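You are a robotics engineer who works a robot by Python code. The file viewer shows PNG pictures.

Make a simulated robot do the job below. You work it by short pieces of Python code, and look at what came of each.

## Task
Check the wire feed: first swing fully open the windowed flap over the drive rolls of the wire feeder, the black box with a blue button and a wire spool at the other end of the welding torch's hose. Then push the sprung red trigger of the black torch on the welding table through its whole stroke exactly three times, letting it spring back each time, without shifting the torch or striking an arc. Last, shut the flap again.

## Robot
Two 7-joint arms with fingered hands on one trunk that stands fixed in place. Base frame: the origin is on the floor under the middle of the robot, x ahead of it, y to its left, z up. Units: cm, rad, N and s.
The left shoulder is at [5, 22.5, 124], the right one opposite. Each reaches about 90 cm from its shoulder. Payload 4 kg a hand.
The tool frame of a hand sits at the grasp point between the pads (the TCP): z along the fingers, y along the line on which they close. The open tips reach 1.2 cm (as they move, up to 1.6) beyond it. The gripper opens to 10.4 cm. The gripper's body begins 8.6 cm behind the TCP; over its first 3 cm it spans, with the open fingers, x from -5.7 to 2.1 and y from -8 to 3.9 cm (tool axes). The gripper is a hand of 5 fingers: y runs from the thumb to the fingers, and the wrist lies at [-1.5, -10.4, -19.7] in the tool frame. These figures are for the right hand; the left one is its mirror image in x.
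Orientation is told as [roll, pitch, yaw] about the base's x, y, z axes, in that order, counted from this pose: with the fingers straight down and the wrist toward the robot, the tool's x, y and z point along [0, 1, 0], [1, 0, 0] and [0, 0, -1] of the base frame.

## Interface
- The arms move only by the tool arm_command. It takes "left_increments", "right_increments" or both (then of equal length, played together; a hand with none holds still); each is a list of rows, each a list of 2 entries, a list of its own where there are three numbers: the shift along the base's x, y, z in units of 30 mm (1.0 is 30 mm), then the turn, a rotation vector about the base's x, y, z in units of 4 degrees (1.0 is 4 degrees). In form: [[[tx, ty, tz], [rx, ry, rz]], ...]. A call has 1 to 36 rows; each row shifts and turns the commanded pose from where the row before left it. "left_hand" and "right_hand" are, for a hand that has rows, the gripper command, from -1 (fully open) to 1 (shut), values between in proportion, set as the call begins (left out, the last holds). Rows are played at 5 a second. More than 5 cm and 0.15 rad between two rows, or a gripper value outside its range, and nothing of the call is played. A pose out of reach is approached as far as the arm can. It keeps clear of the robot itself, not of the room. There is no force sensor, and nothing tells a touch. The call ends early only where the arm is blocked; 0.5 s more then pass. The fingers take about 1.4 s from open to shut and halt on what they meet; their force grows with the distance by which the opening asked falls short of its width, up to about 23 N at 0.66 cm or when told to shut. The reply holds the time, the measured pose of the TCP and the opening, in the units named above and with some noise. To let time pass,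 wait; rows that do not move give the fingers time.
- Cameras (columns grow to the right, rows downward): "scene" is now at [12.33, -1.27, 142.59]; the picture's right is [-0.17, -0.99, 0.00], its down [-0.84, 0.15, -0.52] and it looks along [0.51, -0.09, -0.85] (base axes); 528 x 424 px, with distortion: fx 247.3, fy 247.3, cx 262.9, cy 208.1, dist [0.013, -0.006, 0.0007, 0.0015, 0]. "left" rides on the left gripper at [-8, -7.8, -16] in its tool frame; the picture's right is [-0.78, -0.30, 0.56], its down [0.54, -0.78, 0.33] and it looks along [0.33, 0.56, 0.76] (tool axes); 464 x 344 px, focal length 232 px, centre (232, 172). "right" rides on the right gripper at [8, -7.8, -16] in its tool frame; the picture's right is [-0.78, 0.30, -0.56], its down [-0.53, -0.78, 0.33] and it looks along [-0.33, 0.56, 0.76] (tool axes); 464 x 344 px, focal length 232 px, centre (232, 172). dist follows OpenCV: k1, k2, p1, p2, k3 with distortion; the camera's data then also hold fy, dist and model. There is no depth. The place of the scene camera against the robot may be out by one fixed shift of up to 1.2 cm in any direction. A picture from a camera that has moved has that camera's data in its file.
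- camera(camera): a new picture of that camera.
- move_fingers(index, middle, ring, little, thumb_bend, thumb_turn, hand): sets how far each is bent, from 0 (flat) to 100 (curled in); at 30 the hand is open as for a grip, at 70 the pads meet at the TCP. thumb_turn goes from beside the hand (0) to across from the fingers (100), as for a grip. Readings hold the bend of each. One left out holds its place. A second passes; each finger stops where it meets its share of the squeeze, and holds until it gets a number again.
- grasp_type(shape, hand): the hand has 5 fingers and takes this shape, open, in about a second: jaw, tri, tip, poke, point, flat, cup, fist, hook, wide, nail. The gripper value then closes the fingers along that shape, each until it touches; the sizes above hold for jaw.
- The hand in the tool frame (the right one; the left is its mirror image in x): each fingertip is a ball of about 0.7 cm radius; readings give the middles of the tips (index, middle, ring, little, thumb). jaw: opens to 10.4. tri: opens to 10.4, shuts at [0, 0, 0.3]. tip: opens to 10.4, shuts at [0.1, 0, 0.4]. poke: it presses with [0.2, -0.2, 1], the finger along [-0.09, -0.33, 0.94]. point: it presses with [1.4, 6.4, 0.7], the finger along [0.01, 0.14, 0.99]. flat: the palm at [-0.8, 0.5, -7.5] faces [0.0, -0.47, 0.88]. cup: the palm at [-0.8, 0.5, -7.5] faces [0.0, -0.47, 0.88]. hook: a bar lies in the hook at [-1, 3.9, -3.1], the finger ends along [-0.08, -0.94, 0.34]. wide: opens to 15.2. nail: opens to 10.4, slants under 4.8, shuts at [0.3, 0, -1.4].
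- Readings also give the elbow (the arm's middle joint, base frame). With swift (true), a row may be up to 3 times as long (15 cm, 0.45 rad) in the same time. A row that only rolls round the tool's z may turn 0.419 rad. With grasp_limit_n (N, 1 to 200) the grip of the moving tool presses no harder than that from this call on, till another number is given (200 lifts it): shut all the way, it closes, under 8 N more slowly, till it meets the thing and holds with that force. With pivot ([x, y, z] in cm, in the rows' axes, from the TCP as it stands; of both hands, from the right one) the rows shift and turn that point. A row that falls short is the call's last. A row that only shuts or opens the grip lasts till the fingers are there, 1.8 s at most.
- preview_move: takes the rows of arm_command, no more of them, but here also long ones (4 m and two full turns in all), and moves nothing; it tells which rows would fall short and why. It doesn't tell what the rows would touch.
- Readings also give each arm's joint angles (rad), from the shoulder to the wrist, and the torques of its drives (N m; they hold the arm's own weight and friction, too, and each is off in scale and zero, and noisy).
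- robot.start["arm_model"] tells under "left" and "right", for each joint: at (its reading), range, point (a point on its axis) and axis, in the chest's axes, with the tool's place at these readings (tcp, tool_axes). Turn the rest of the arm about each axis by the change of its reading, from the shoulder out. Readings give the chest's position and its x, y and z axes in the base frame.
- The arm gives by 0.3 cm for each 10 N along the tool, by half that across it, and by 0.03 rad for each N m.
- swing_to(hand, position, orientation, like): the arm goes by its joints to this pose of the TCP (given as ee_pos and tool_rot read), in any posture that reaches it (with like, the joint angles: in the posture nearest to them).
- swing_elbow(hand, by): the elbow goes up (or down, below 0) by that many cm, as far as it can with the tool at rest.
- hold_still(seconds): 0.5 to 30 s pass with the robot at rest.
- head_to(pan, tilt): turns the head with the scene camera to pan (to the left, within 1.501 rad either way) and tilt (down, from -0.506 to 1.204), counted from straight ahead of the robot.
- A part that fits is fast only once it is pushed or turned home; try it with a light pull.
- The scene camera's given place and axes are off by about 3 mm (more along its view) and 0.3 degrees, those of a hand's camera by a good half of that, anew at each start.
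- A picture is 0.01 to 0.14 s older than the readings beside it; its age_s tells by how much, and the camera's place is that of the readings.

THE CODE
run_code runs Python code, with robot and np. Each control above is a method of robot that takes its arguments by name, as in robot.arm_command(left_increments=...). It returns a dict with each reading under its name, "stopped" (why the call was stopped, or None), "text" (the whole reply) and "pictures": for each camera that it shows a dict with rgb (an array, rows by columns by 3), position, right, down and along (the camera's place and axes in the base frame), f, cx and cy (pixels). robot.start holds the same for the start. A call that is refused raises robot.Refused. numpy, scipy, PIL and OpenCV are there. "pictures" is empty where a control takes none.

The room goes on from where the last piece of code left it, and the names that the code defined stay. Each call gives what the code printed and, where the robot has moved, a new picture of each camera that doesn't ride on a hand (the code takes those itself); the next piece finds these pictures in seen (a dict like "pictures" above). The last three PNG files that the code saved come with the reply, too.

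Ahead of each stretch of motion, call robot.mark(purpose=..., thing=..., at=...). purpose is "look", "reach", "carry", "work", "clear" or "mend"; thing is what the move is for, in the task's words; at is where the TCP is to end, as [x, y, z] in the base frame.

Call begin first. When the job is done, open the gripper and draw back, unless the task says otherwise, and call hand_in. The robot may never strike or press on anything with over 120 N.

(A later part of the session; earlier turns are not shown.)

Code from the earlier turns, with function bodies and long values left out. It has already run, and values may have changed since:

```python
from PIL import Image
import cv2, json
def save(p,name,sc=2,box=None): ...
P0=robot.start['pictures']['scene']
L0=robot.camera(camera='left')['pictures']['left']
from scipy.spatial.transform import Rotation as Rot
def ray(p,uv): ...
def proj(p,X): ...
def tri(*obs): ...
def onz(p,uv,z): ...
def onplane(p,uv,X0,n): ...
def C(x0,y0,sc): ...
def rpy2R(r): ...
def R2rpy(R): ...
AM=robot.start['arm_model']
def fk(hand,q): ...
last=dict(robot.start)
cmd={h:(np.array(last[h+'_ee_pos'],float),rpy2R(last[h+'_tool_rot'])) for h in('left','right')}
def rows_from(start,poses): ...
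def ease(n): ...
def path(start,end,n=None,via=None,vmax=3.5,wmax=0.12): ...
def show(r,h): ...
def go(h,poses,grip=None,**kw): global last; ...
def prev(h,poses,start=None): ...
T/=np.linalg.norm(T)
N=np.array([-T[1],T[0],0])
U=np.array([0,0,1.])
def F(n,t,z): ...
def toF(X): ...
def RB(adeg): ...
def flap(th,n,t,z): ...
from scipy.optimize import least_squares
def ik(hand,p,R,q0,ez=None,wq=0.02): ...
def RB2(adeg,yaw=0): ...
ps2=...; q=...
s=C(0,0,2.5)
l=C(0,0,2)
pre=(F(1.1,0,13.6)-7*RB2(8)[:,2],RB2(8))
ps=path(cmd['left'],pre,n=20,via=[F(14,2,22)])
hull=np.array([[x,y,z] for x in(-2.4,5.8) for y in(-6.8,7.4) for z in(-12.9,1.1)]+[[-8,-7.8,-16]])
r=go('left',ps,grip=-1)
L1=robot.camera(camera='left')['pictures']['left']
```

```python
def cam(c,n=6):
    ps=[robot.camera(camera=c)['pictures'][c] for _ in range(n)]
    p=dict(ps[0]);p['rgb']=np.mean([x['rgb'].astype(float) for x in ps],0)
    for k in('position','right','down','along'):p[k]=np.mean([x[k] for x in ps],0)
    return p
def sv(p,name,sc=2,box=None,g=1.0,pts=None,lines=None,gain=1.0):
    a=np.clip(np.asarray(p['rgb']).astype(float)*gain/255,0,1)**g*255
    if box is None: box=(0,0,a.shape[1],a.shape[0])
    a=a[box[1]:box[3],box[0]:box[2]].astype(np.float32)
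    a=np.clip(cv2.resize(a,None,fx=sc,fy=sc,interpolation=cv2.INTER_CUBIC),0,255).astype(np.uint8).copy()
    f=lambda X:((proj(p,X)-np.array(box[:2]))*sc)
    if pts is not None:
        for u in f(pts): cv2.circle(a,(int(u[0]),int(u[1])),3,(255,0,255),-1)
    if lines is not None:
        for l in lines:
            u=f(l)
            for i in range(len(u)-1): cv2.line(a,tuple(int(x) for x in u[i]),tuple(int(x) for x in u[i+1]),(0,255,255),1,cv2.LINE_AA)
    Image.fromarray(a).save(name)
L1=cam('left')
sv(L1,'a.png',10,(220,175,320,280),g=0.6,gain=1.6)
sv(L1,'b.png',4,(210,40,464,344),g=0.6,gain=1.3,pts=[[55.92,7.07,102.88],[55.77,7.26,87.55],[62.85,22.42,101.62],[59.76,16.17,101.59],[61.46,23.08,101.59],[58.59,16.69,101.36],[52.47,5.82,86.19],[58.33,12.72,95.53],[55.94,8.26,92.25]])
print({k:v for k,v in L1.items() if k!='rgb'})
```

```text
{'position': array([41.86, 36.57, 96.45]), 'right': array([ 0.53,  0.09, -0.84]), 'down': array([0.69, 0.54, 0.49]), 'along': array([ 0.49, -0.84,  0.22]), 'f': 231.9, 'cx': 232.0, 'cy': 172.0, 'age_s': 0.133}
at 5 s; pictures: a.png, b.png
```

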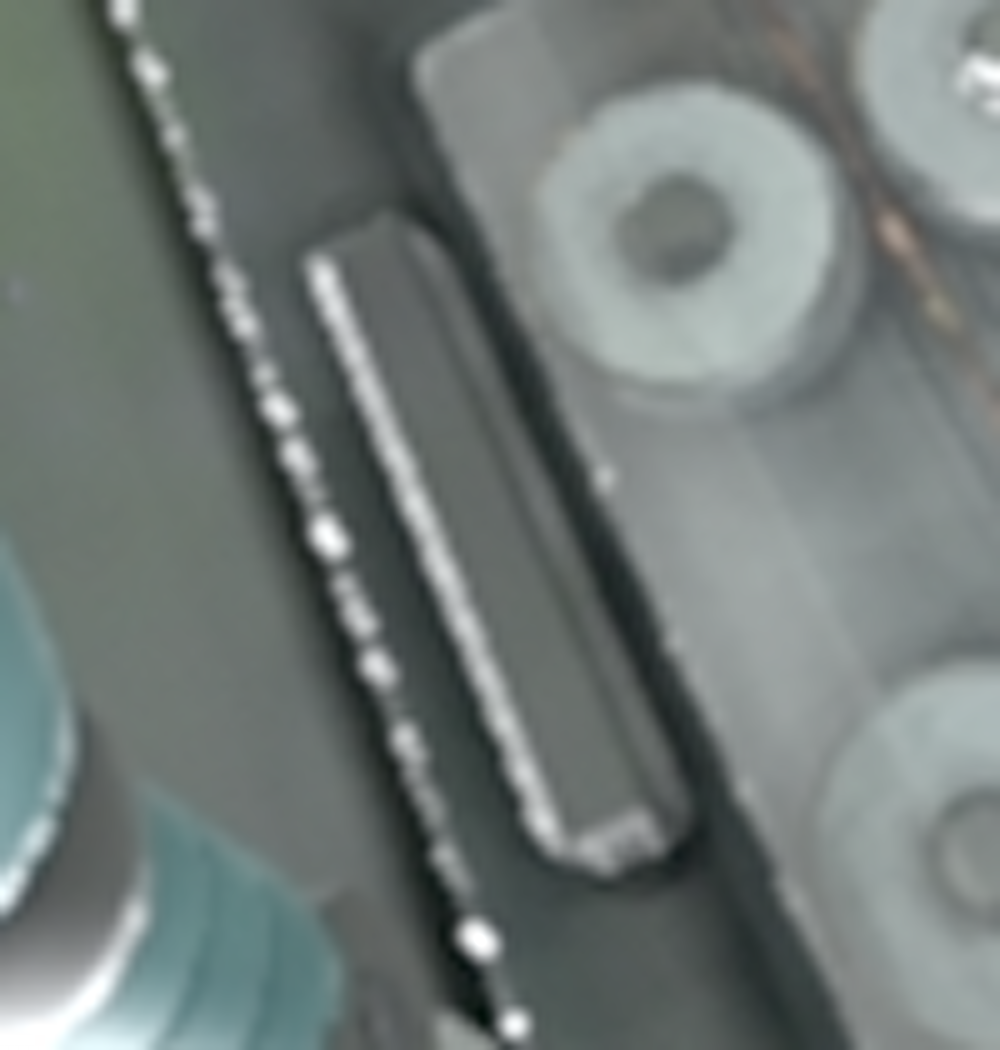

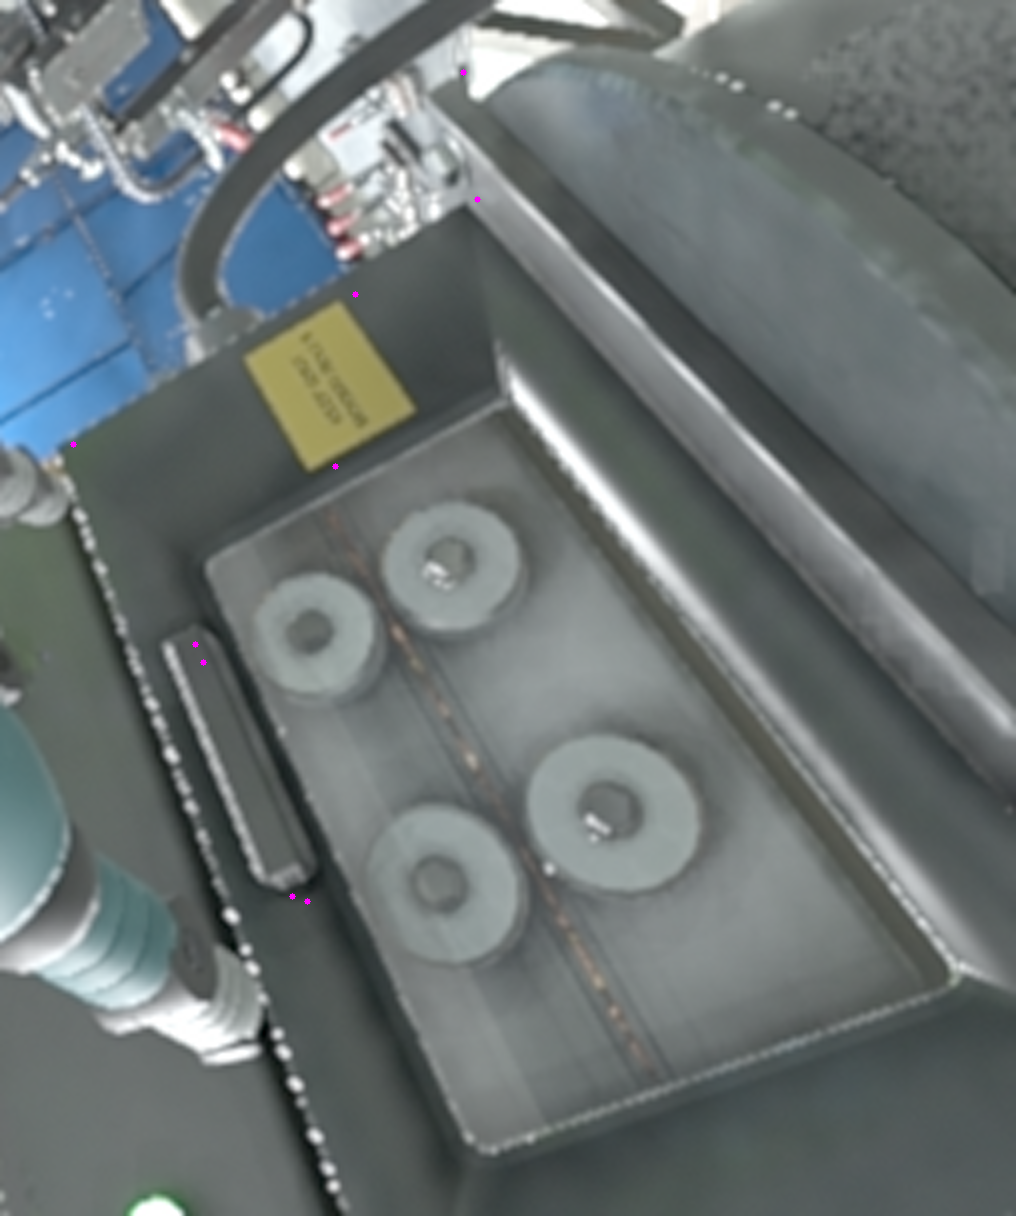

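```python
a0=C(70,90,7);c0=C(220,120,5);a1=C(220,175,10);b1=C(210,40,4)
for n,s,l,m in [('TR',(862,372),(1070,200),b1(62,447)),('BR',(950,665),(1018,380),b1(466,205)),
 ('hFL',(378,343),(368,345),a1(555,860)),('hFR',(578,383),(612,330),a1(305,255)),('hBL',(402,312),(368,297),a1(605,878)),('hFLlow',(378,362),(372,360),a1(645,815)),('hFRlow',(575,403),(612,343),a1(385,210)),
 ('plateR',(997,748),(1140,458),b1(430,97)),('lblTL',(752,495),(780,328),b1(310,472)),('lblBR',(897,590),(990,350),b1(340,300)),('lblTR',(878,520),(993,313),b1(245,358)),('lblBL',(775,560),(790,362),b1(417,410))]:
    X,e=tri((L0,c0(*l)),(L1,m));X2,e2=tri((P0,a0(*s)),(L0,c0(*l)),(L1,m))
    print(n,toF(X),e,'|',toF(X2),e2)
X,e=tri((L0,c0(97,257)),(L1,b1(157,1218)));print('led',toF(X),e)
sv(L0,'a.png',12,(280,165,360,205),g=0.7,gain=1.4)
```

```text
TR [ -0.04 -13.38  15.8 ] [0.06 0.06] | [  0.07 -13.36  15.68] [0.21 0.18 0.08]
BR [  0.02 -13.31   0.37] [0.02 0.02] | [  0.2  -13.23   0.34] [0.26 0.2  0.08]
hFL [ 1.52  3.07 14.7 ] [0.07 0.07] | [ 1.83  3.18 14.58] [0.36 0.35 0.11]
hFR [ 1.74 -3.76 14.68] [0.13 0.13] | [ 1.85 -3.76 14.52] [0.24 0.25 0.13]
hBL [-0.04  3.1  14.65] [0.05 0.05] | [ 0.28  3.22 14.55] [0.37 0.35 0.1 ]
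hFLlow [ 1.72  3.19 13.7 ] [0.18 0.18] | [ 2.03  3.34 13.7 ] [0.4  0.34 0.3 ]
hFRlow [ 1.82 -3.65 13.62] [0.22 0.22] | [ 1.99 -3.56 13.57] [0.2  0.29 0.22]
plateR [  2.5  -15.83  -0.13] [0.04 0.04] | [  2.69 -15.91  -0.39] [0.53 0.21 0.36]
lblTL [ 0.21 -7.31  8.76] [0.04 0.04] | [ 0.32 -7.32  8.62] [0.27 0.18 0.14]
lblBR [  0.32 -12.35   5.22] [0.04 0.04] | [  0.52 -12.28   5.14] [0.31 0.25 0.1 ]
lblTR [  0.28 -12.3    8.73] [0.07 0.07] | [  0.38 -12.28   8.65] [0.17 0.16 0.07]
lblBL [ 0.29 -7.32  5.23] [0.05 0.05] | [ 0.44 -7.29  5.15] [0.25 0.19 0.09]
led [-0.03  8.83 20.72] [0.33 0.33]
at 5 s; pictures: a.png
```

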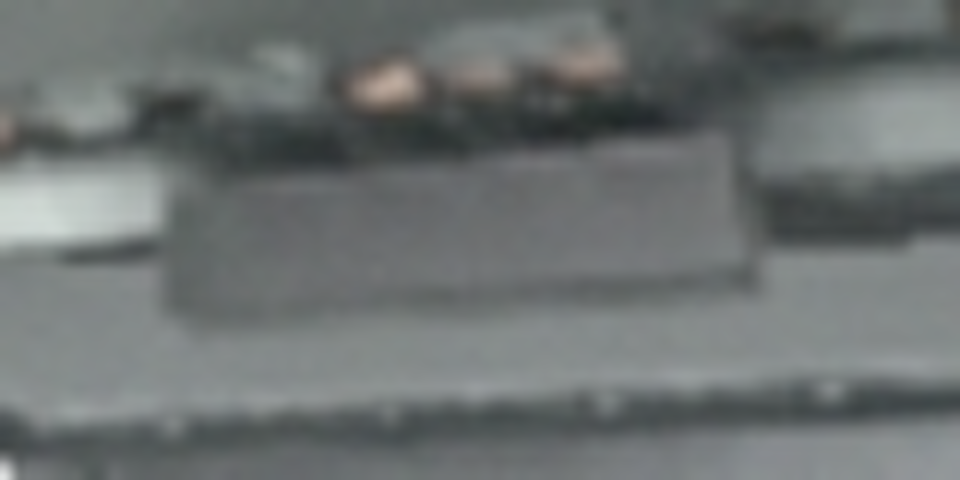

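```python
def tips(r,h):
    R=rpy2R(r[h+'_tool_rot']);return np.array(r[h+'_ee_pos'])+np.array(r[h+'_fingertips'])@R.T
Rg=RB2(6)
tgt=F(1.05,-0.3,14.15)-2.6*Rg[:,2]
r=go('left',path(cmd['left'],(tgt,Rg),n=5),grip=-0.62)
print([toF(x) for x in tips(r,'left')[[0,4]]])
L2=cam('left')
def tabbox(th=0,n0=0.1,n1=1.75,t0=-3.75,t1=3.15,z0=13.65,z1=14.65):
    f=lambda n,t,z:flapH(th,n,t,z)
    return [[f(n1,t0,z0),f(n1,t1,z0),f(n1,t1,z1),f(n1,t0,z1),f(n1,t0,z0),f(n0,t0,z0),f(n0,t1,z0),f(n0,t1,z1),f(n1,t1,z1)],[f(n0,t1,z0),f(n1,t1,z0)]]
HN,HZ=0.0,0.45
def flapH(th,n,t,z):
    th=np.radians(th);n-=HN;z-=HZ;return F(HN+n*np.cos(th)+z*np.sin(th),t,HZ-n*np.sin(th)+z*np.cos(th))
sv(L2,'a.png',6,(170,130,330,320),g=0.6,gain=1.5,pts=tips(r,'left')[[0,4]],lines=tabbox())
sv(L2,'b.png',6,(170,130,330,320),g=0.6,gain=1.5)
```

```text
t 6.7 stopped None
  ee_pos [57.94, 20.5, 101.97]
  tool_rot [1.465, 0.003, -2.004]
  finger_gap 8.08
  bend [38.0, 93.0, 95.0, 96.0, 39.0, 99.0]
  fingertips [[-0.07, 4.77, 0.37], [0.92, -0.38, -4.7], [2.55, -0.65, -5.46], [3.53, -0.76, -6.21], [0.05, -4.94, 0.28]]
  joint angles [0.323, 0.913, -0.424, 1.759, -0.855, 0.695, 0.305]
  joint torques [6.9, 8.59, 8.64, 6.37, 0.78, -0.3, 0.41]
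  elbow [13.64, 49.77, 103.8]
  err [-0.03  0.05  0.05] [ 0.18 -0.02 -0.06]
[array([ 3.33, -5.04, 14.35]), array([ 3.4 ,  4.67, 14.5 ])]
at 7 s; pictures: scene, a.png, b.png
```

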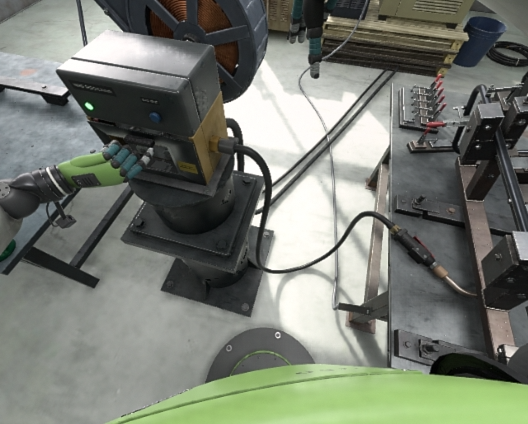

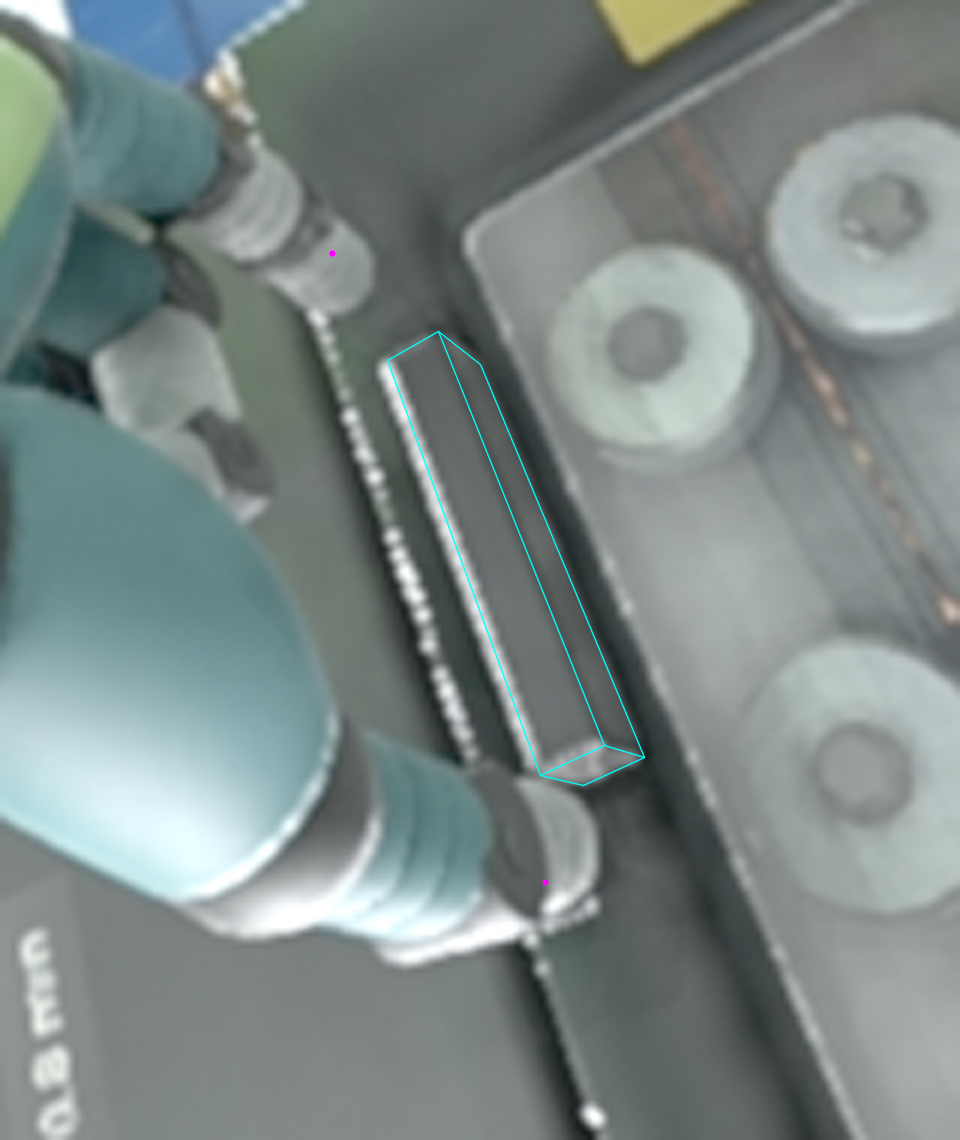

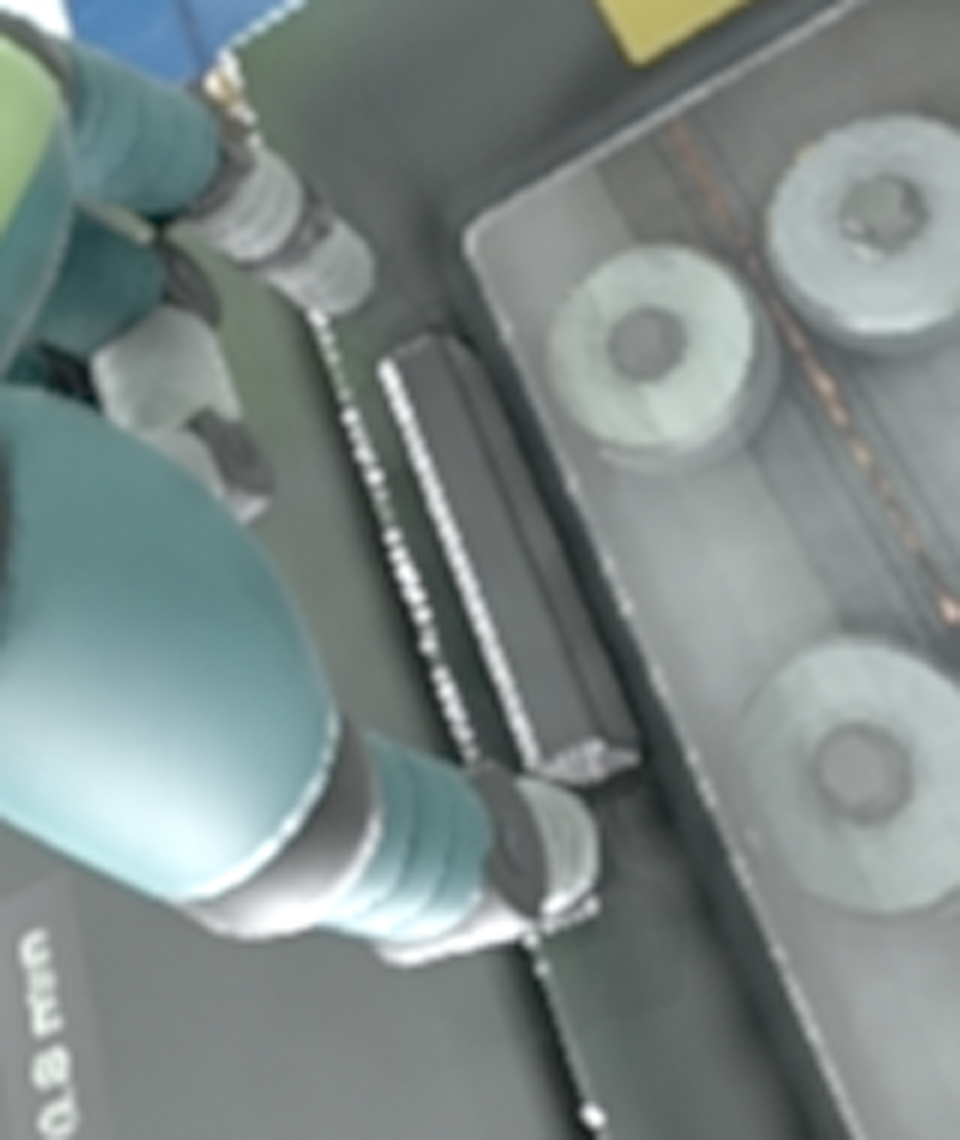

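```python
GN,GT,GZ=1.0,-0.33,14.17
tgt=F(GN,GT,GZ)-0.38*Rg[:,2]
r=go('left',path(cmd['left'],(tgt,Rg),n=4))
print([toF(x) for x in tips(r,'left')[[0,4]]])
r=go('left',[cmd['left']],grip=1,grasp_limit_n=15)
print([toF(x) for x in tips(r,'left')[[0,4]]])
L3=cam('left')
sv(L3,'a.png',6,(170,130,330,320),g=0.6,gain=1.5,pts=tips(r,'left')[[0,4]],lines=tabbox())
```

```text
t 7.9 stopped None
  ee_pos [59.94, 19.48, 101.73]
  tool_rot [1.465, 0.002, -2.004]
  finger_gap 8.09
  bend [38.0, 93.0, 95.0, 96.0, 39.0, 99.0]
  fingertips [[-0.1, 4.93, 0.34], [0.92, -0.38, -4.7], [2.55, -0.65, -5.46], [3.53, -0.76, -6.21], [0.04, -5.0, 0.24]]
  joint angles [0.401, 0.864, -0.476, 1.696, -0.89, 0.702, 0.323]
  joint torques [7.44, 8.41, 8.21, 6.23, 0.8, -0.28, 0.41]
  elbow [15.98, 48.57, 102.77]
  err [-0.07  0.    0.02] [ 0.13  0.01 -0.06]
[array([ 1.12, -5.29, 14.08]), array([ 1.19,  4.64, 14.25])]
t 9.4 stopped None
  ee_pos [59.93, 19.52, 101.77]
  tool_rot [1.465, 0.002, -2.004]
  finger_gap 6.35
  bend [46.0, 97.0, 99.0, 100.0, 44.0, 100.0]
  fingertips [[0.01, 3.79, 0.38], [0.97, -0.27, -5.34], [2.39, -0.75, -6.15], [3.65, -0.79, -6.68], [0.0, -4.2, 0.34]]
  joint angles [0.401, 0.866, -0.475, 1.696, -0.888, 0.702, 0.323]
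  joint torques [7.57, 7.05, 7.96, 6.27, 0.86, -0.21, 0.39]
  elbow [15.79, 48.57, 103.18]
  err [-0.08  0.04  0.06] [ 0.13  0.01 -0.06]
[array([ 1.09, -4.12, 14.23]), array([ 1.13,  3.87, 14.24])]
at 9 s; pictures: scene, a.png
```

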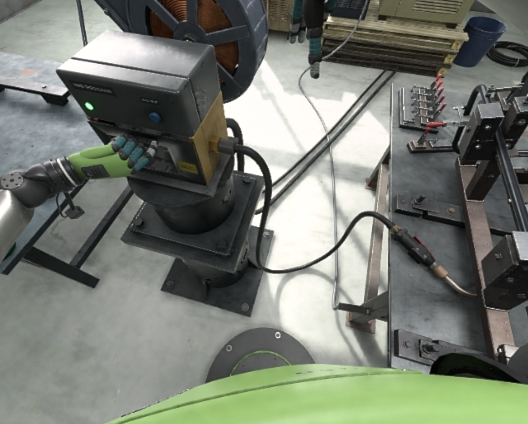

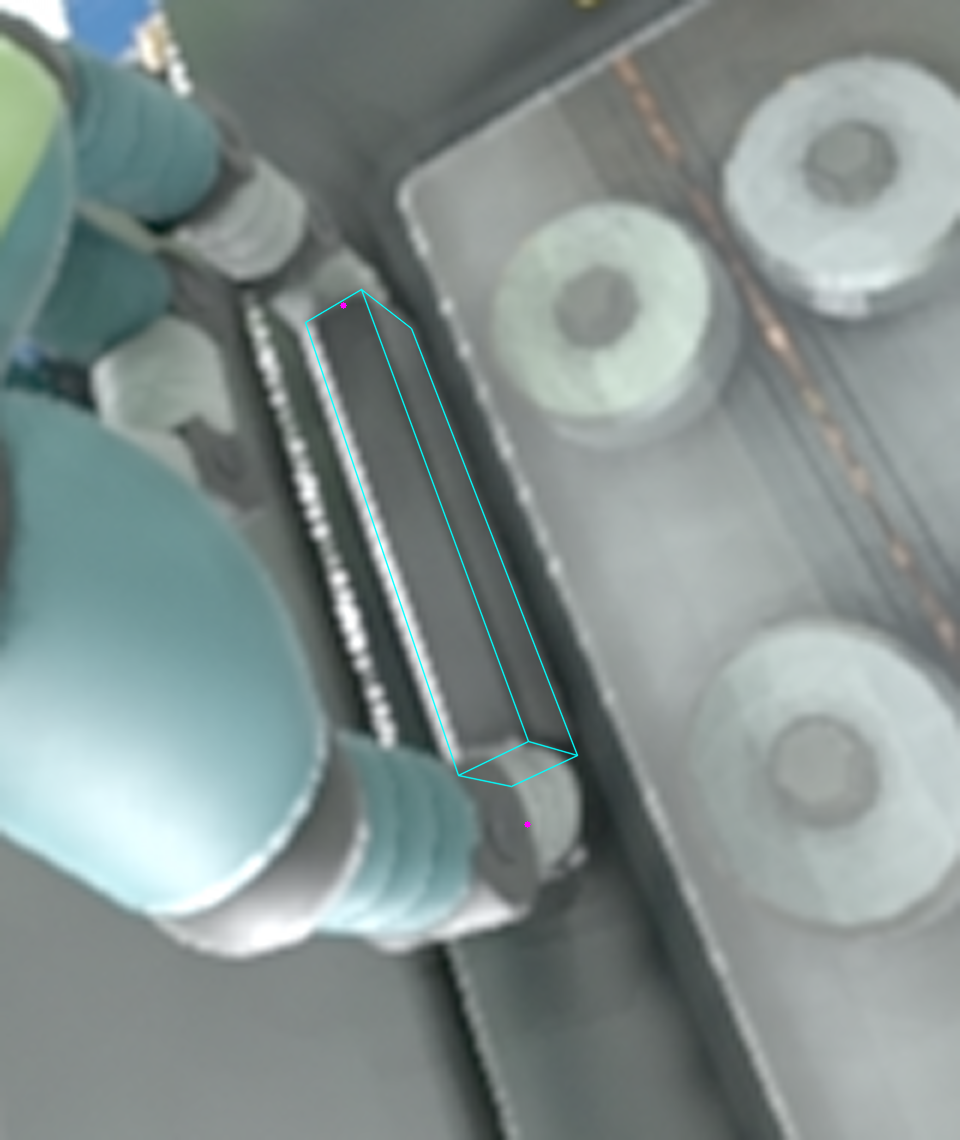

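```python
def fpose(th,a=None):
    R=RB2(6-0.33*th if a is None else a);return (flapH(th,GN,GT,GZ)-0.38*R[:,2],R)
def arc(t0,t1,n): return [fpose(t0+(t1-t0)*s) for s in ease(n)]
robot.mark(purpose='work',thing='windowed flap',at=[float(v) for v in fpose(90)[0]])
r=go('left',arc(0,35,9))
print([toF(x) for x in tips(r,'left')[[0,4]]])
def flapl(th):
    f=lambda n,t,z:flapH(th,n,t,z)
    return [[f(.1,-13.35,.35),f(.1,12.9,.35),f(.1,12.9,15.8),f(.1,-13.35,15.8),f(.1,-13.35,.35)],[f(.27,-7.32,8.75),f(.27,-12.32,8.75),f(.27,-12.32,5.23),f(.27,-7.32,5.23),f(.27,-7.32,8.75)]]
L4=cam('left');S4=cam('scene',3)
sv(L4,'a.png',3.5,(140,0,464,344),g=0.6,gain=1.5,pts=tips(r,'left')[[0,4]],lines=tabbox(35)+flapl(35))
sv(S4,'b.png',5,(30,80,250,230),g=0.7,gain=1.2,lines=flapl(35))
```

```text
t 11.6 stopped None
  ee_pos [52.87, 22.57, 98.64]
  tool_rot [1.67, 0.001, -2.004]
  finger_gap 6.29
  bend [46.0, 100.0, 100.0, 100.0, 44.0, 100.0]
  fingertips [[0.04, 3.71, 0.42], [0.88, -0.23, -5.82], [2.47, -0.43, -6.47], [3.69, -0.56, -7.01], [0.0, -4.2, 0.34]]
  joint angles [0.003, 0.792, -0.166, 1.752, -0.702, 0.838, -0.11]
  joint torques [4.92, 8.43, 6.94, 7.11, 0.77, 0.02, 0.4]
  elbow [6.72, 46.95, 99.26]
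  err [-0.16 -0.13  0.06] [-0.   -0.15 -0.06]
[array([ 8.75, -4.22, 11.22]), array([ 8.81,  3.69, 11.18])]
at 12 s; pictures: scene, a.png, b.png
```

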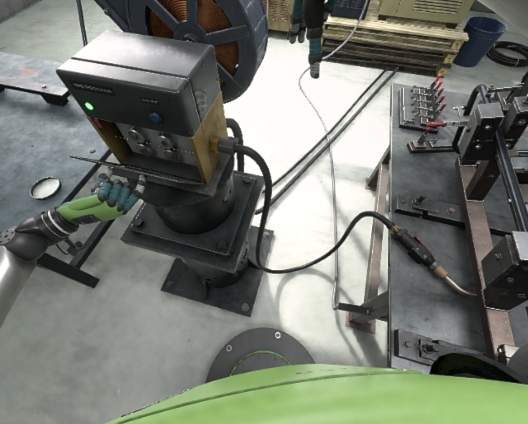

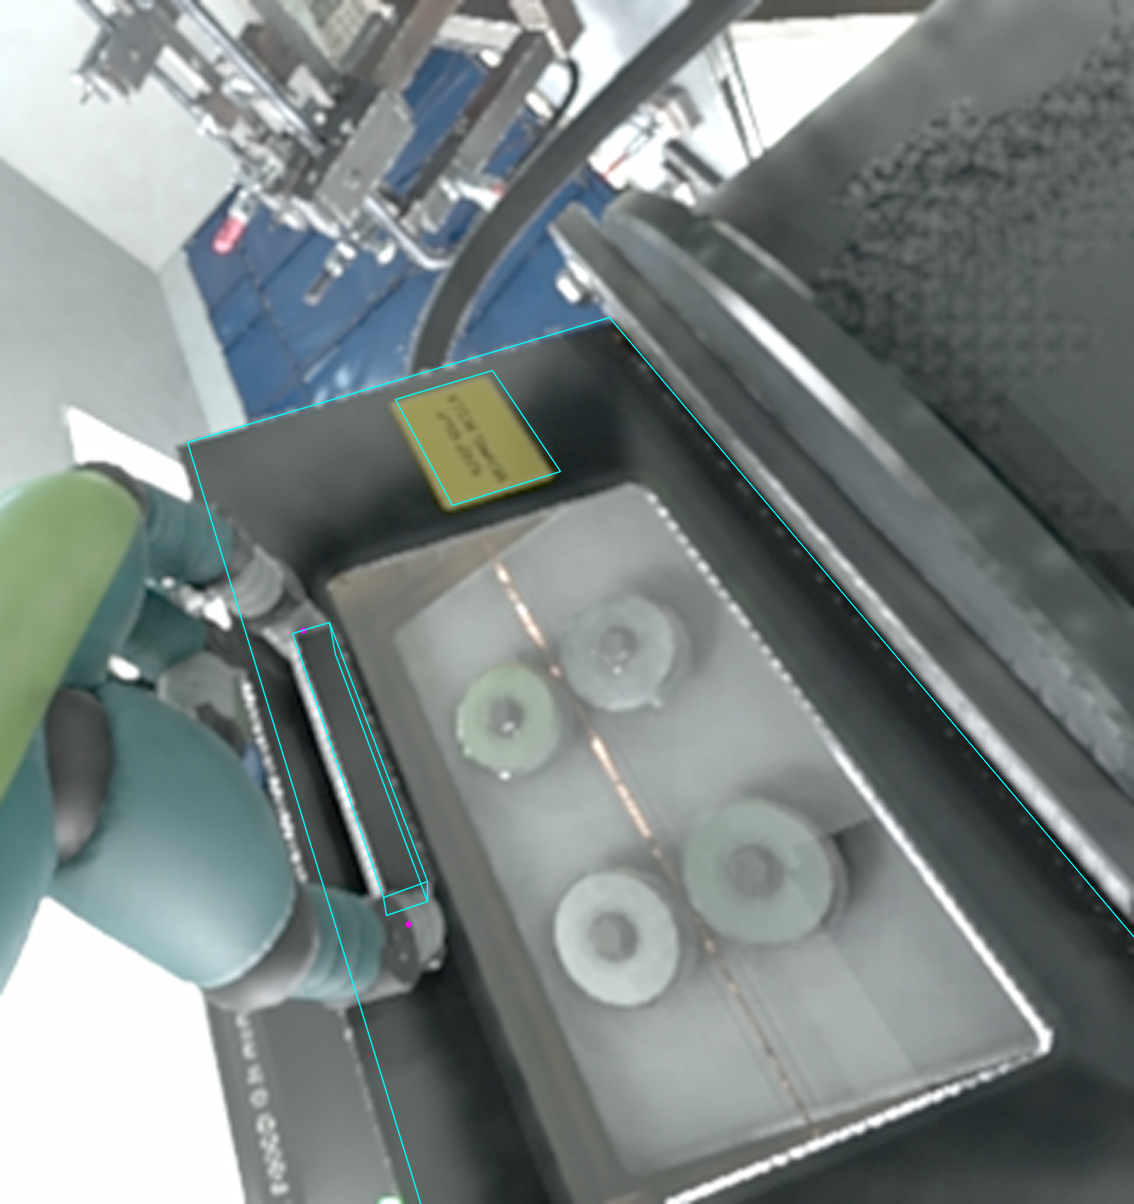

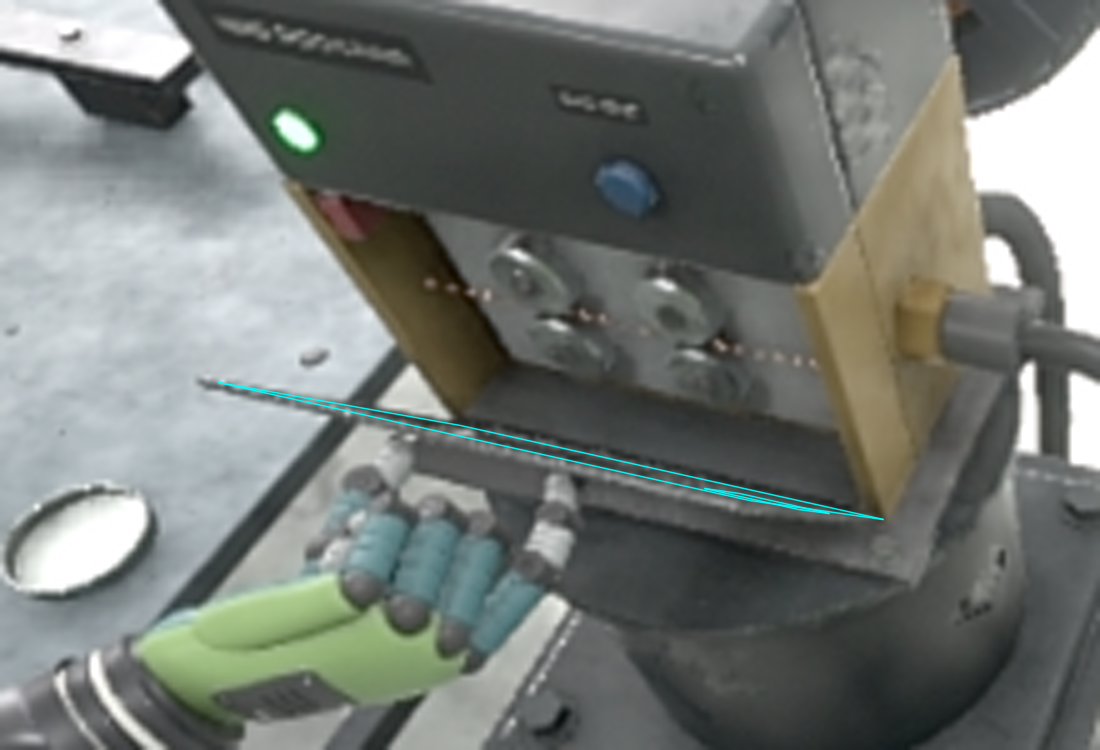

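```python
r=go('left',arc(35,89,13))
print([toF(x) for x in tips(r,'left')[[0,4]]])
L5=cam('left');S5=cam('scene',3)
sv(L5,'a.png',3.5,(140,0,464,344),g=0.6,gain=1.5,pts=tips(r,'left')[[0,4]],lines=tabbox(89)+flapl(89))
sv(S5,'b.png',5,(20,100,240,270),g=0.7,gain=1.2,lines=flapl(89))
```

```text
t 14.7 stopped None
  ee_pos [48.58, 24.77, 87.19]
  tool_rot [1.981, -0.001, -2.009]
  finger_gap 1.43
  bend [64.0, 93.0, 95.0, 96.0, 64.0, 100.0]
  fingertips [[-0.06, 1.26, 0.41], [0.92, -0.41, -4.74], [2.45, -0.71, -5.53], [3.59, -0.88, -6.24], [-0.03, -1.54, 0.31]]
  joint angles [-0.049, 0.497, -0.082, 1.288, -0.606, 1.342, -0.703]
  joint torques [4.06, 6.8, 4.16, 8.41, 0.98, 0.42, 0.45]
  elbow [5.29, 39.32, 92.69]
  err [ 0.11 -0.03  0.15] [-0.11 -0.1  -0.35]
[array([13.58, -1.57, -0.2 ]), array([13.67,  1.23, -0.22])]
at 15 s; pictures: scene, a.png, b.png
```

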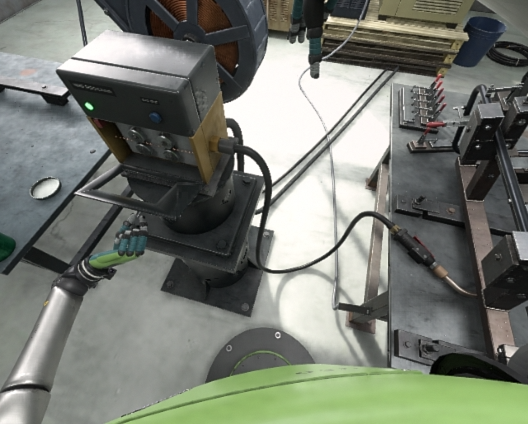

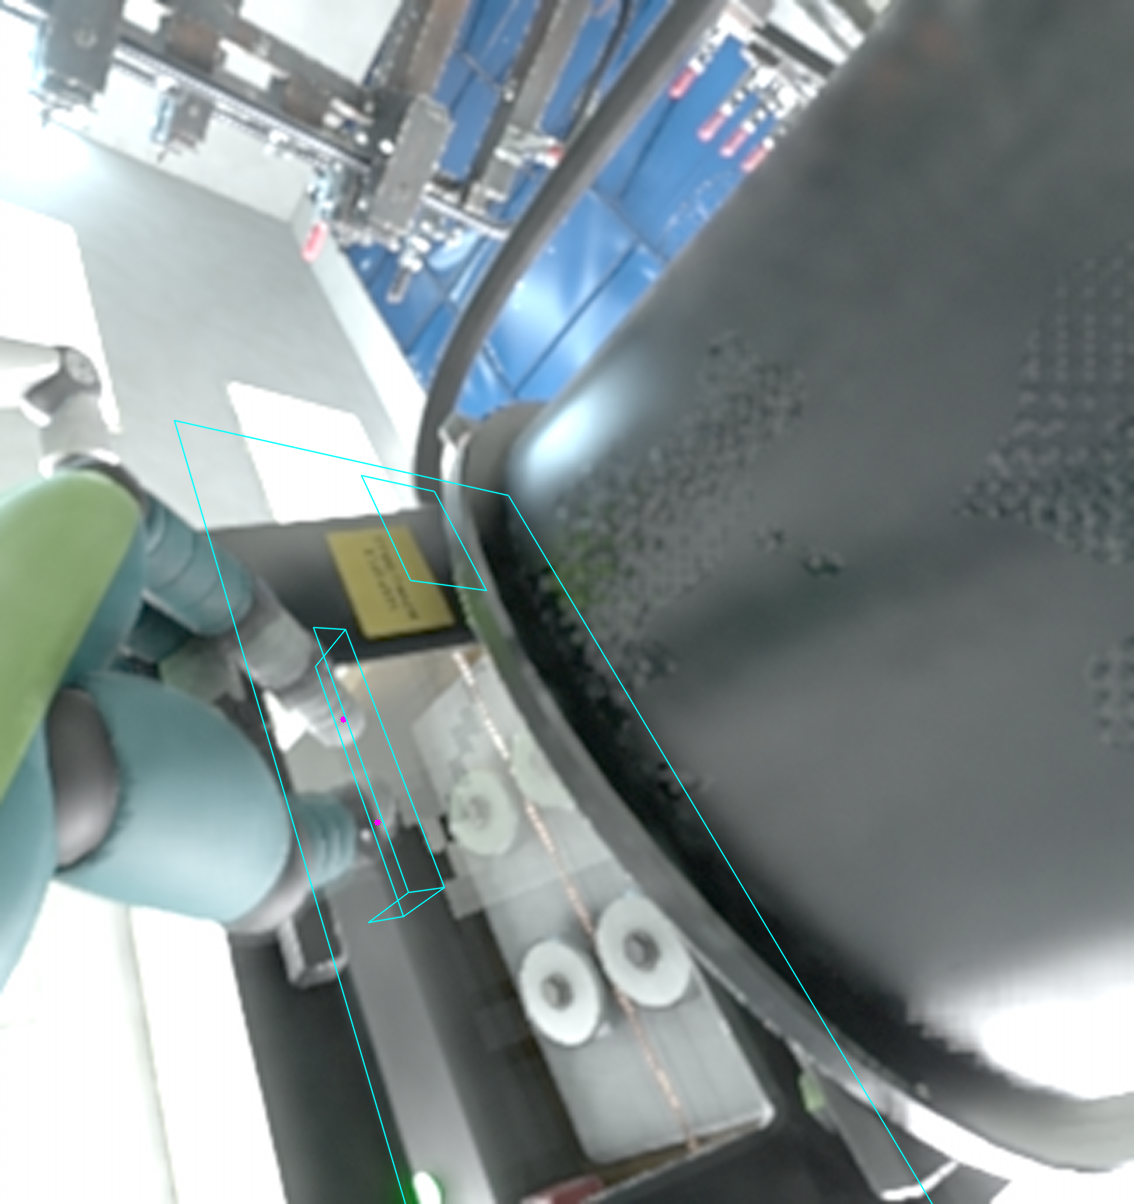

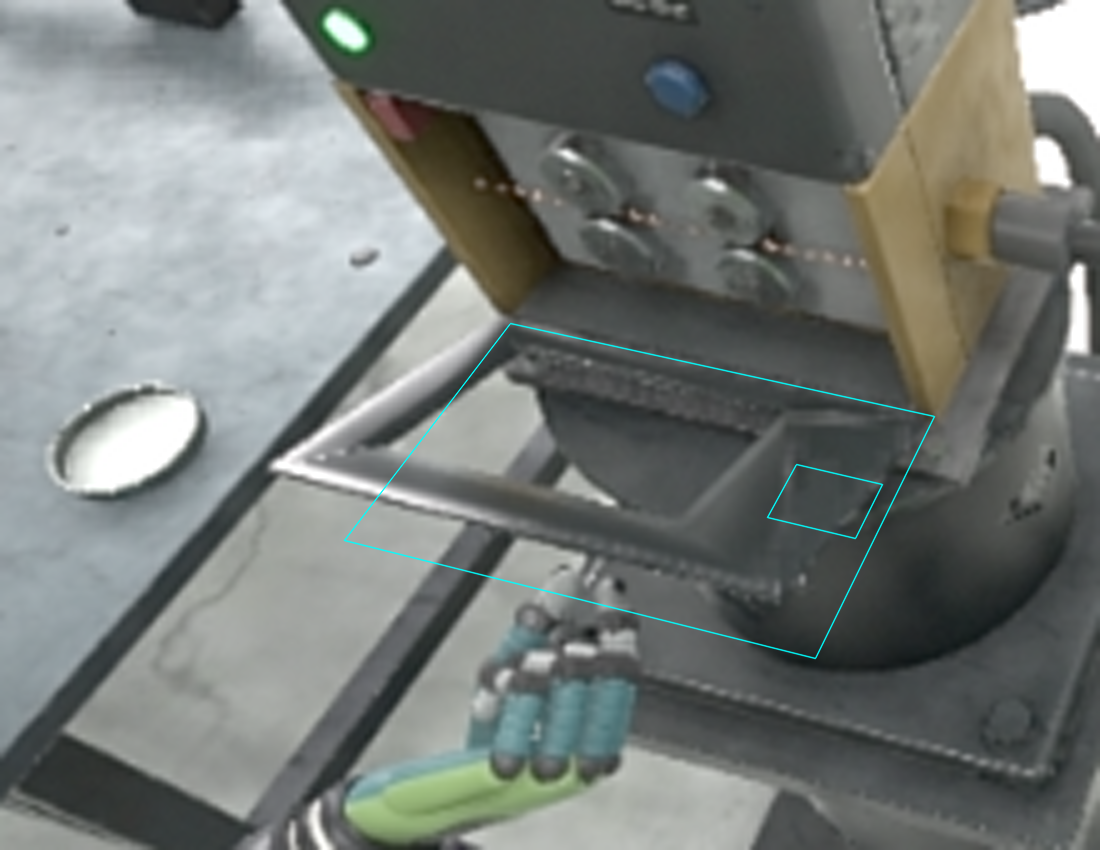

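```python
b5=C(20,100,5);a5=C(140,0,3.5)
obs=[(S5,b5(272,467),(.1,12.9,15.8)),(S5,b5(782,598),(.1,-13.35,15.8)),(L5,a5(327,533),(.27,-12.32,8.75)),(L5,a5(409,526),(.27,-12.32,5.23)),(L5,a5(453,627),(.27,-7.32,5.23)),(L5,a5(368,638),(.27,-7.32,8.75))]
for p,uv,X in obs:
    s_=least_squares(lambda th:proj(p,flapH(th[0],*X))[0]-np.array(uv),[60.]);print(s_.x,s_.fun)
L6=cam('left');S6=cam('scene',3)
sv(L6,'a.png',3.5,(140,0,464,344),g=0.6,gain=1.5,lines=tabbox(67)+flapl(67))
sv(S6,'b.png',5,(20,100,240,270),g=0.7,gain=1.2)
print(last['text'])
```

```text
[67.38] [ 3.31 -1.4 ]
[70.54] [ 2.33 -0.43]
[67.47] [1.38 0.36]
[64.64] [1.01 0.34]
[61.37] [1.57 0.61]
[66.2] [1.37 0.47]
clock: 14.7
left_ee_pos: [48.58, 24.77, 87.19]
left_tool_rot: [1.981, -0.001, -2.009]
left_finger_gap: 1.43
left_shape: tip
left_bend: [64.0, 93.0, 95.0, 96.0, 64.0, 100.0]
left_fingertips: [[-0.06, 1.26, 0.41], [0.92, -0.41, -4.74], [2.45, -0.71, -5.53], [3.59, -0.88, -6.24], [-0.03, -1.54, 0.31]]
left_joint angles: [-0.049, 0.497, -0.082, 1.288, -0.606, 1.342, -0.703]
left_joint torques: [4.06, 6.8, 4.16, 8.41, 0.98, 0.42, 0.45]
left_elbow: [5.29, 39.32, 92.69]
right_ee_pos: [57.36, -16.56, 119.34]
right_tool_rot: [-0.001, -0.002, 0.036]
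right_finger_gap: 10.34
right_shape: jaw
right_bend: [30.0, 30.0, 30.0, 30.0, 30.0, 97.0]
right_fingertips: [[0.57, 5.74, 0.25], [-1.15, 5.87, 0.38], [-2.78, 5.92, 0.1], [-4.26, 5.7, -1.97], [-0.03, -5.92, 0.14]]
right_joint angles: [1.719, 0.768, -1.318, 1.822, 1.218, -1.541, 0.981]
right_joint torques: [15.88, -1.1, 5.75, 0.0, -0.37, 0.28, 0.19]
right_elbow: [31.03, -45.45, 128.48]
left joints allow a turn about the tool's z of: [1.571, -6.283]
chest position: [-0.14, 0.02, 124.04]
chest axes: [[1.0, 0.0, 0.0001], [0.0, 1.0, 0.0], [-0.0001, 0.0, 1.0]]
head pan, tilt: [-0.171, 1.025]
at 15 s; pictures: a.png, b.png
```

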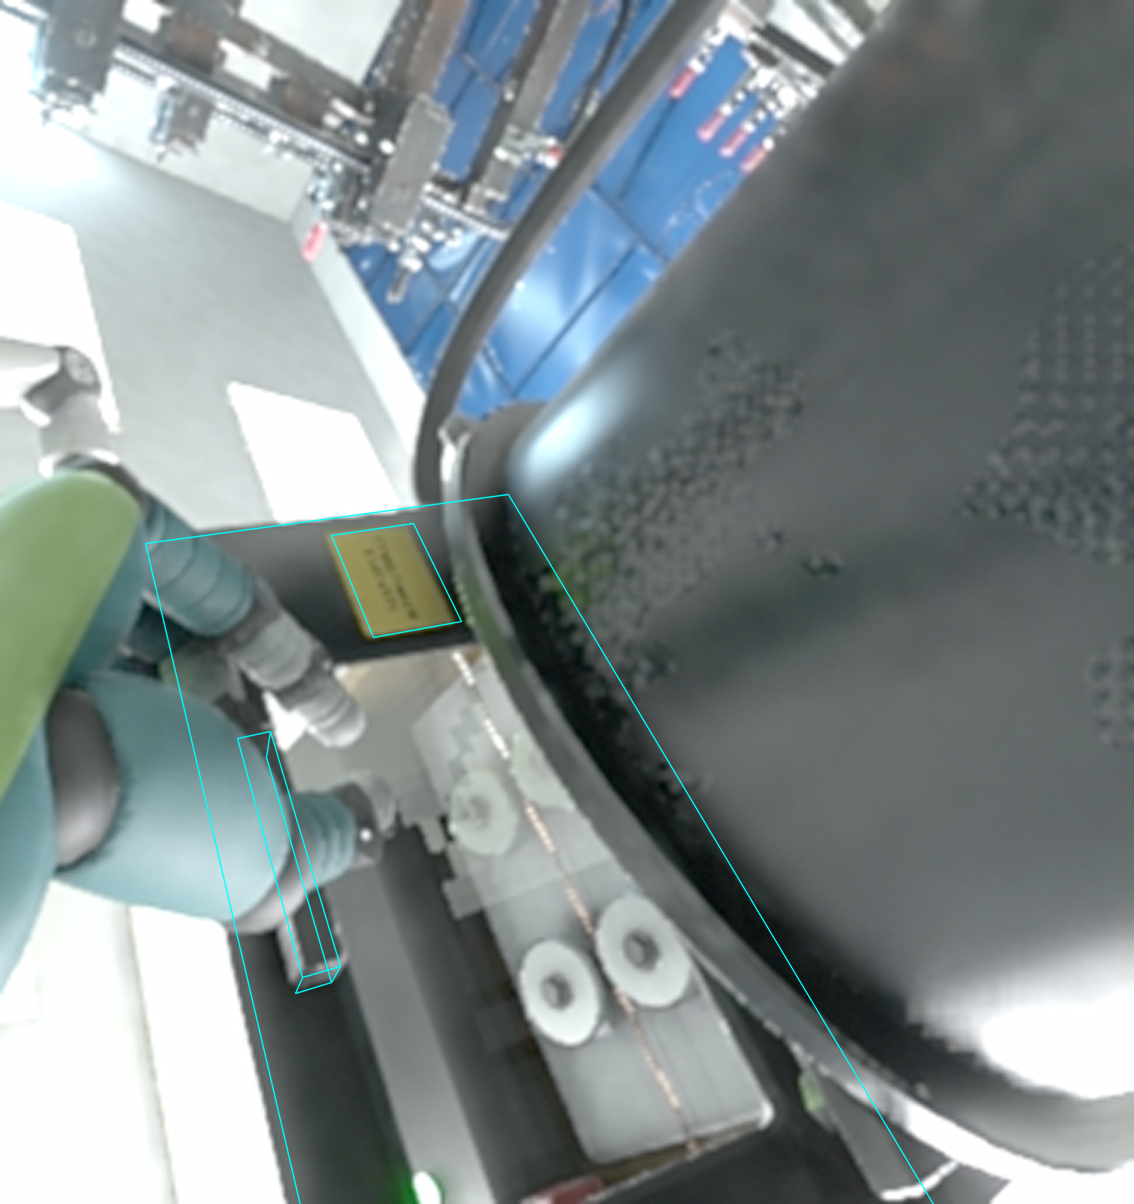

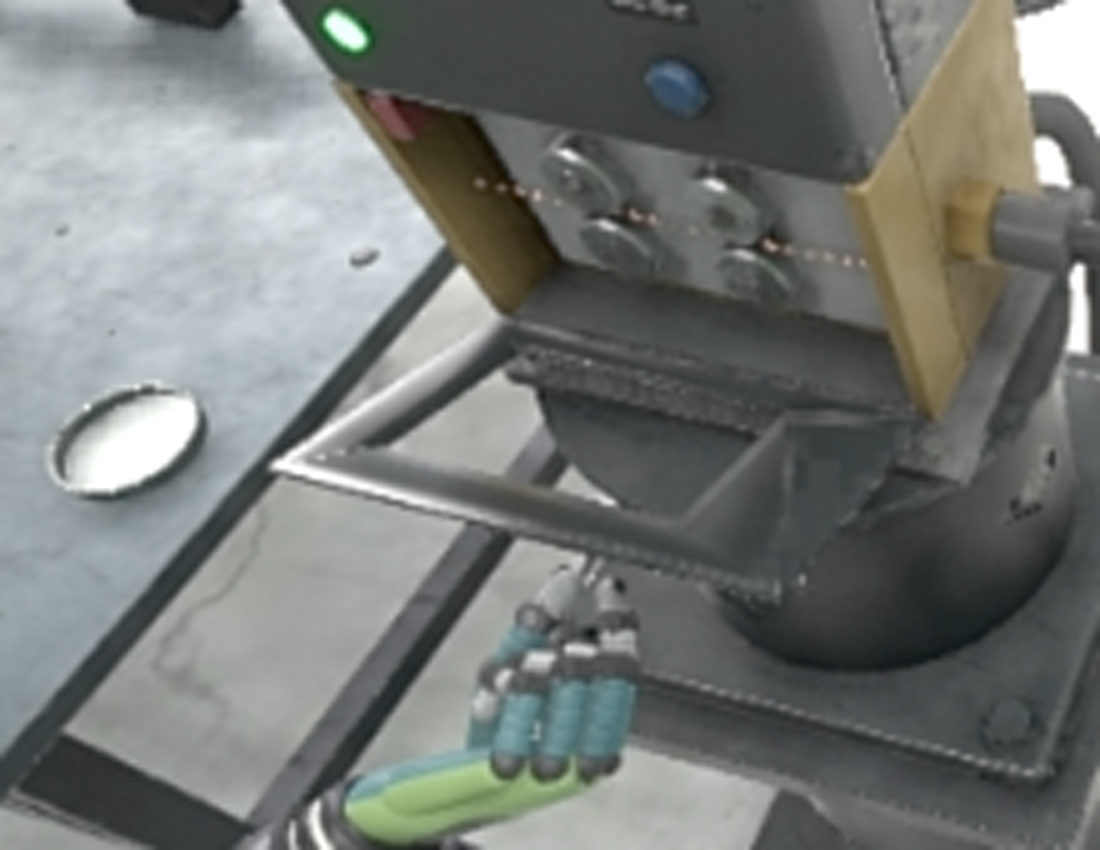

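```python
def label_corners(p,init):
    a=np.asarray(p['rgb']).astype(np.float32)
    yl=(a[...,0]+a[...,1])/2-a[...,2]
    from scipy.ndimage import map_coordinates
    init=np.array(init,float);cen=init.mean(0);lines=[]
    for i in range(4):
        A,B=init[i],init[(i+1)%4];d=(B-A)/np.linalg.norm(B-A);nn=np.array([-d[1],d[0]])
        if nn@(A-cen)<0:nn=-nn
        P=[]
        for s in np.linspace(.2,.8,13):
            ts=np.linspace(-5,5,101);q=(A+(B-A)*s)[None]+ts[:,None]*nn
            v=map_coordinates(yl,[q[:,1]-.5,q[:,0]-.5],order=1);th=(v[:10].mean()+v[-10:].mean())/2
            k=np.where(v<th)[0];k=k[k>8][0];P.append(q[k])
        P=np.array(P);m=P.mean(0);dd=np.linalg.svd(P-m)[2][0];lines.append((m,dd))
    out=[]
    for i in range(4):
        (m1,d1),(m2,d2)=lines[i-1],lines[i];t=np.linalg.solve(np.stack([d1,-d2],1),m2-m1);out.append(m1+t[0]*d1)
    return np.array(out)
LB=[(.27,-7.32,8.75),(.27,-12.32,8.75),(.27,-12.32,5.23),(.27,-7.32,5.23)]
views=[(L1,0),(L2,0),(L3,0),(L4,35),(L6,67)]
cs=[label_corners(p,proj(p,[flapH(th,*x) for x in LB])) for p,th in views]
for (p,th),c_ in zip(views,cs):print(th,(c_-proj(p,[flapH(th,*x) for x in LB])).ravel())
tabobs=[(L1,0,a1(555,860),(1.75,3.15,14.65)),(L1,0,a1(645,815),(1.75,3.15,13.65)),(L6,4,a5(297,983),(1.75,3.15,14.65)),(L6,4,a5(340,965),(1.75,3.15,13.65))]
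sv(L6,'a.png',12,(200,240,270,300),g=0.6,gain=1.5)
sv(L4,'b.png',8,(200,160,290,290),g=0.6,gain=1.5)
def res(x):
    global HN,HZ
    HN,HZ=x[0],x[1];ths=[0,0,0,x[2],x[3]];o=[]
    lb=[np.array(v)+x[4:7] for v in LB]
    for (p,_),th,c_ in zip(views,ths,cs):o.append((proj(p,[flapH(th,*v) for v in lb])-c_).ravel())
    o.append(x[4:7]*5)
    return np.concatenate(o)
s_=least_squares(res,[0,.45,35,67,0,0,0]);print(s_.x,np.std(s_.fun));HN,HZ=0,.45
```

```text
0 [-0.37 -0.06 -0.52 -0.6  -0.66 -1.   -0.01 -0.08]
0 [-1.18  0.95 -1.58  0.13 -1.39  0.24 -0.98  0.95]
0 [-1.1   0.75 -1.62 -0.11 -1.48 -0.03 -1.07  0.69]
35 [-1.7   1.92 -1.32  1.4  -1.91  0.86 -1.21  1.95]
67 [-2.04  0.28 -1.96 -0.52 -1.89  0.44 -2.17  0.76]
[ 0.25  0.48 33.78 68.34  0.13  0.07  0.1 ] 0.4297378380481964
at 15 s; pictures: a.png, b.png
```

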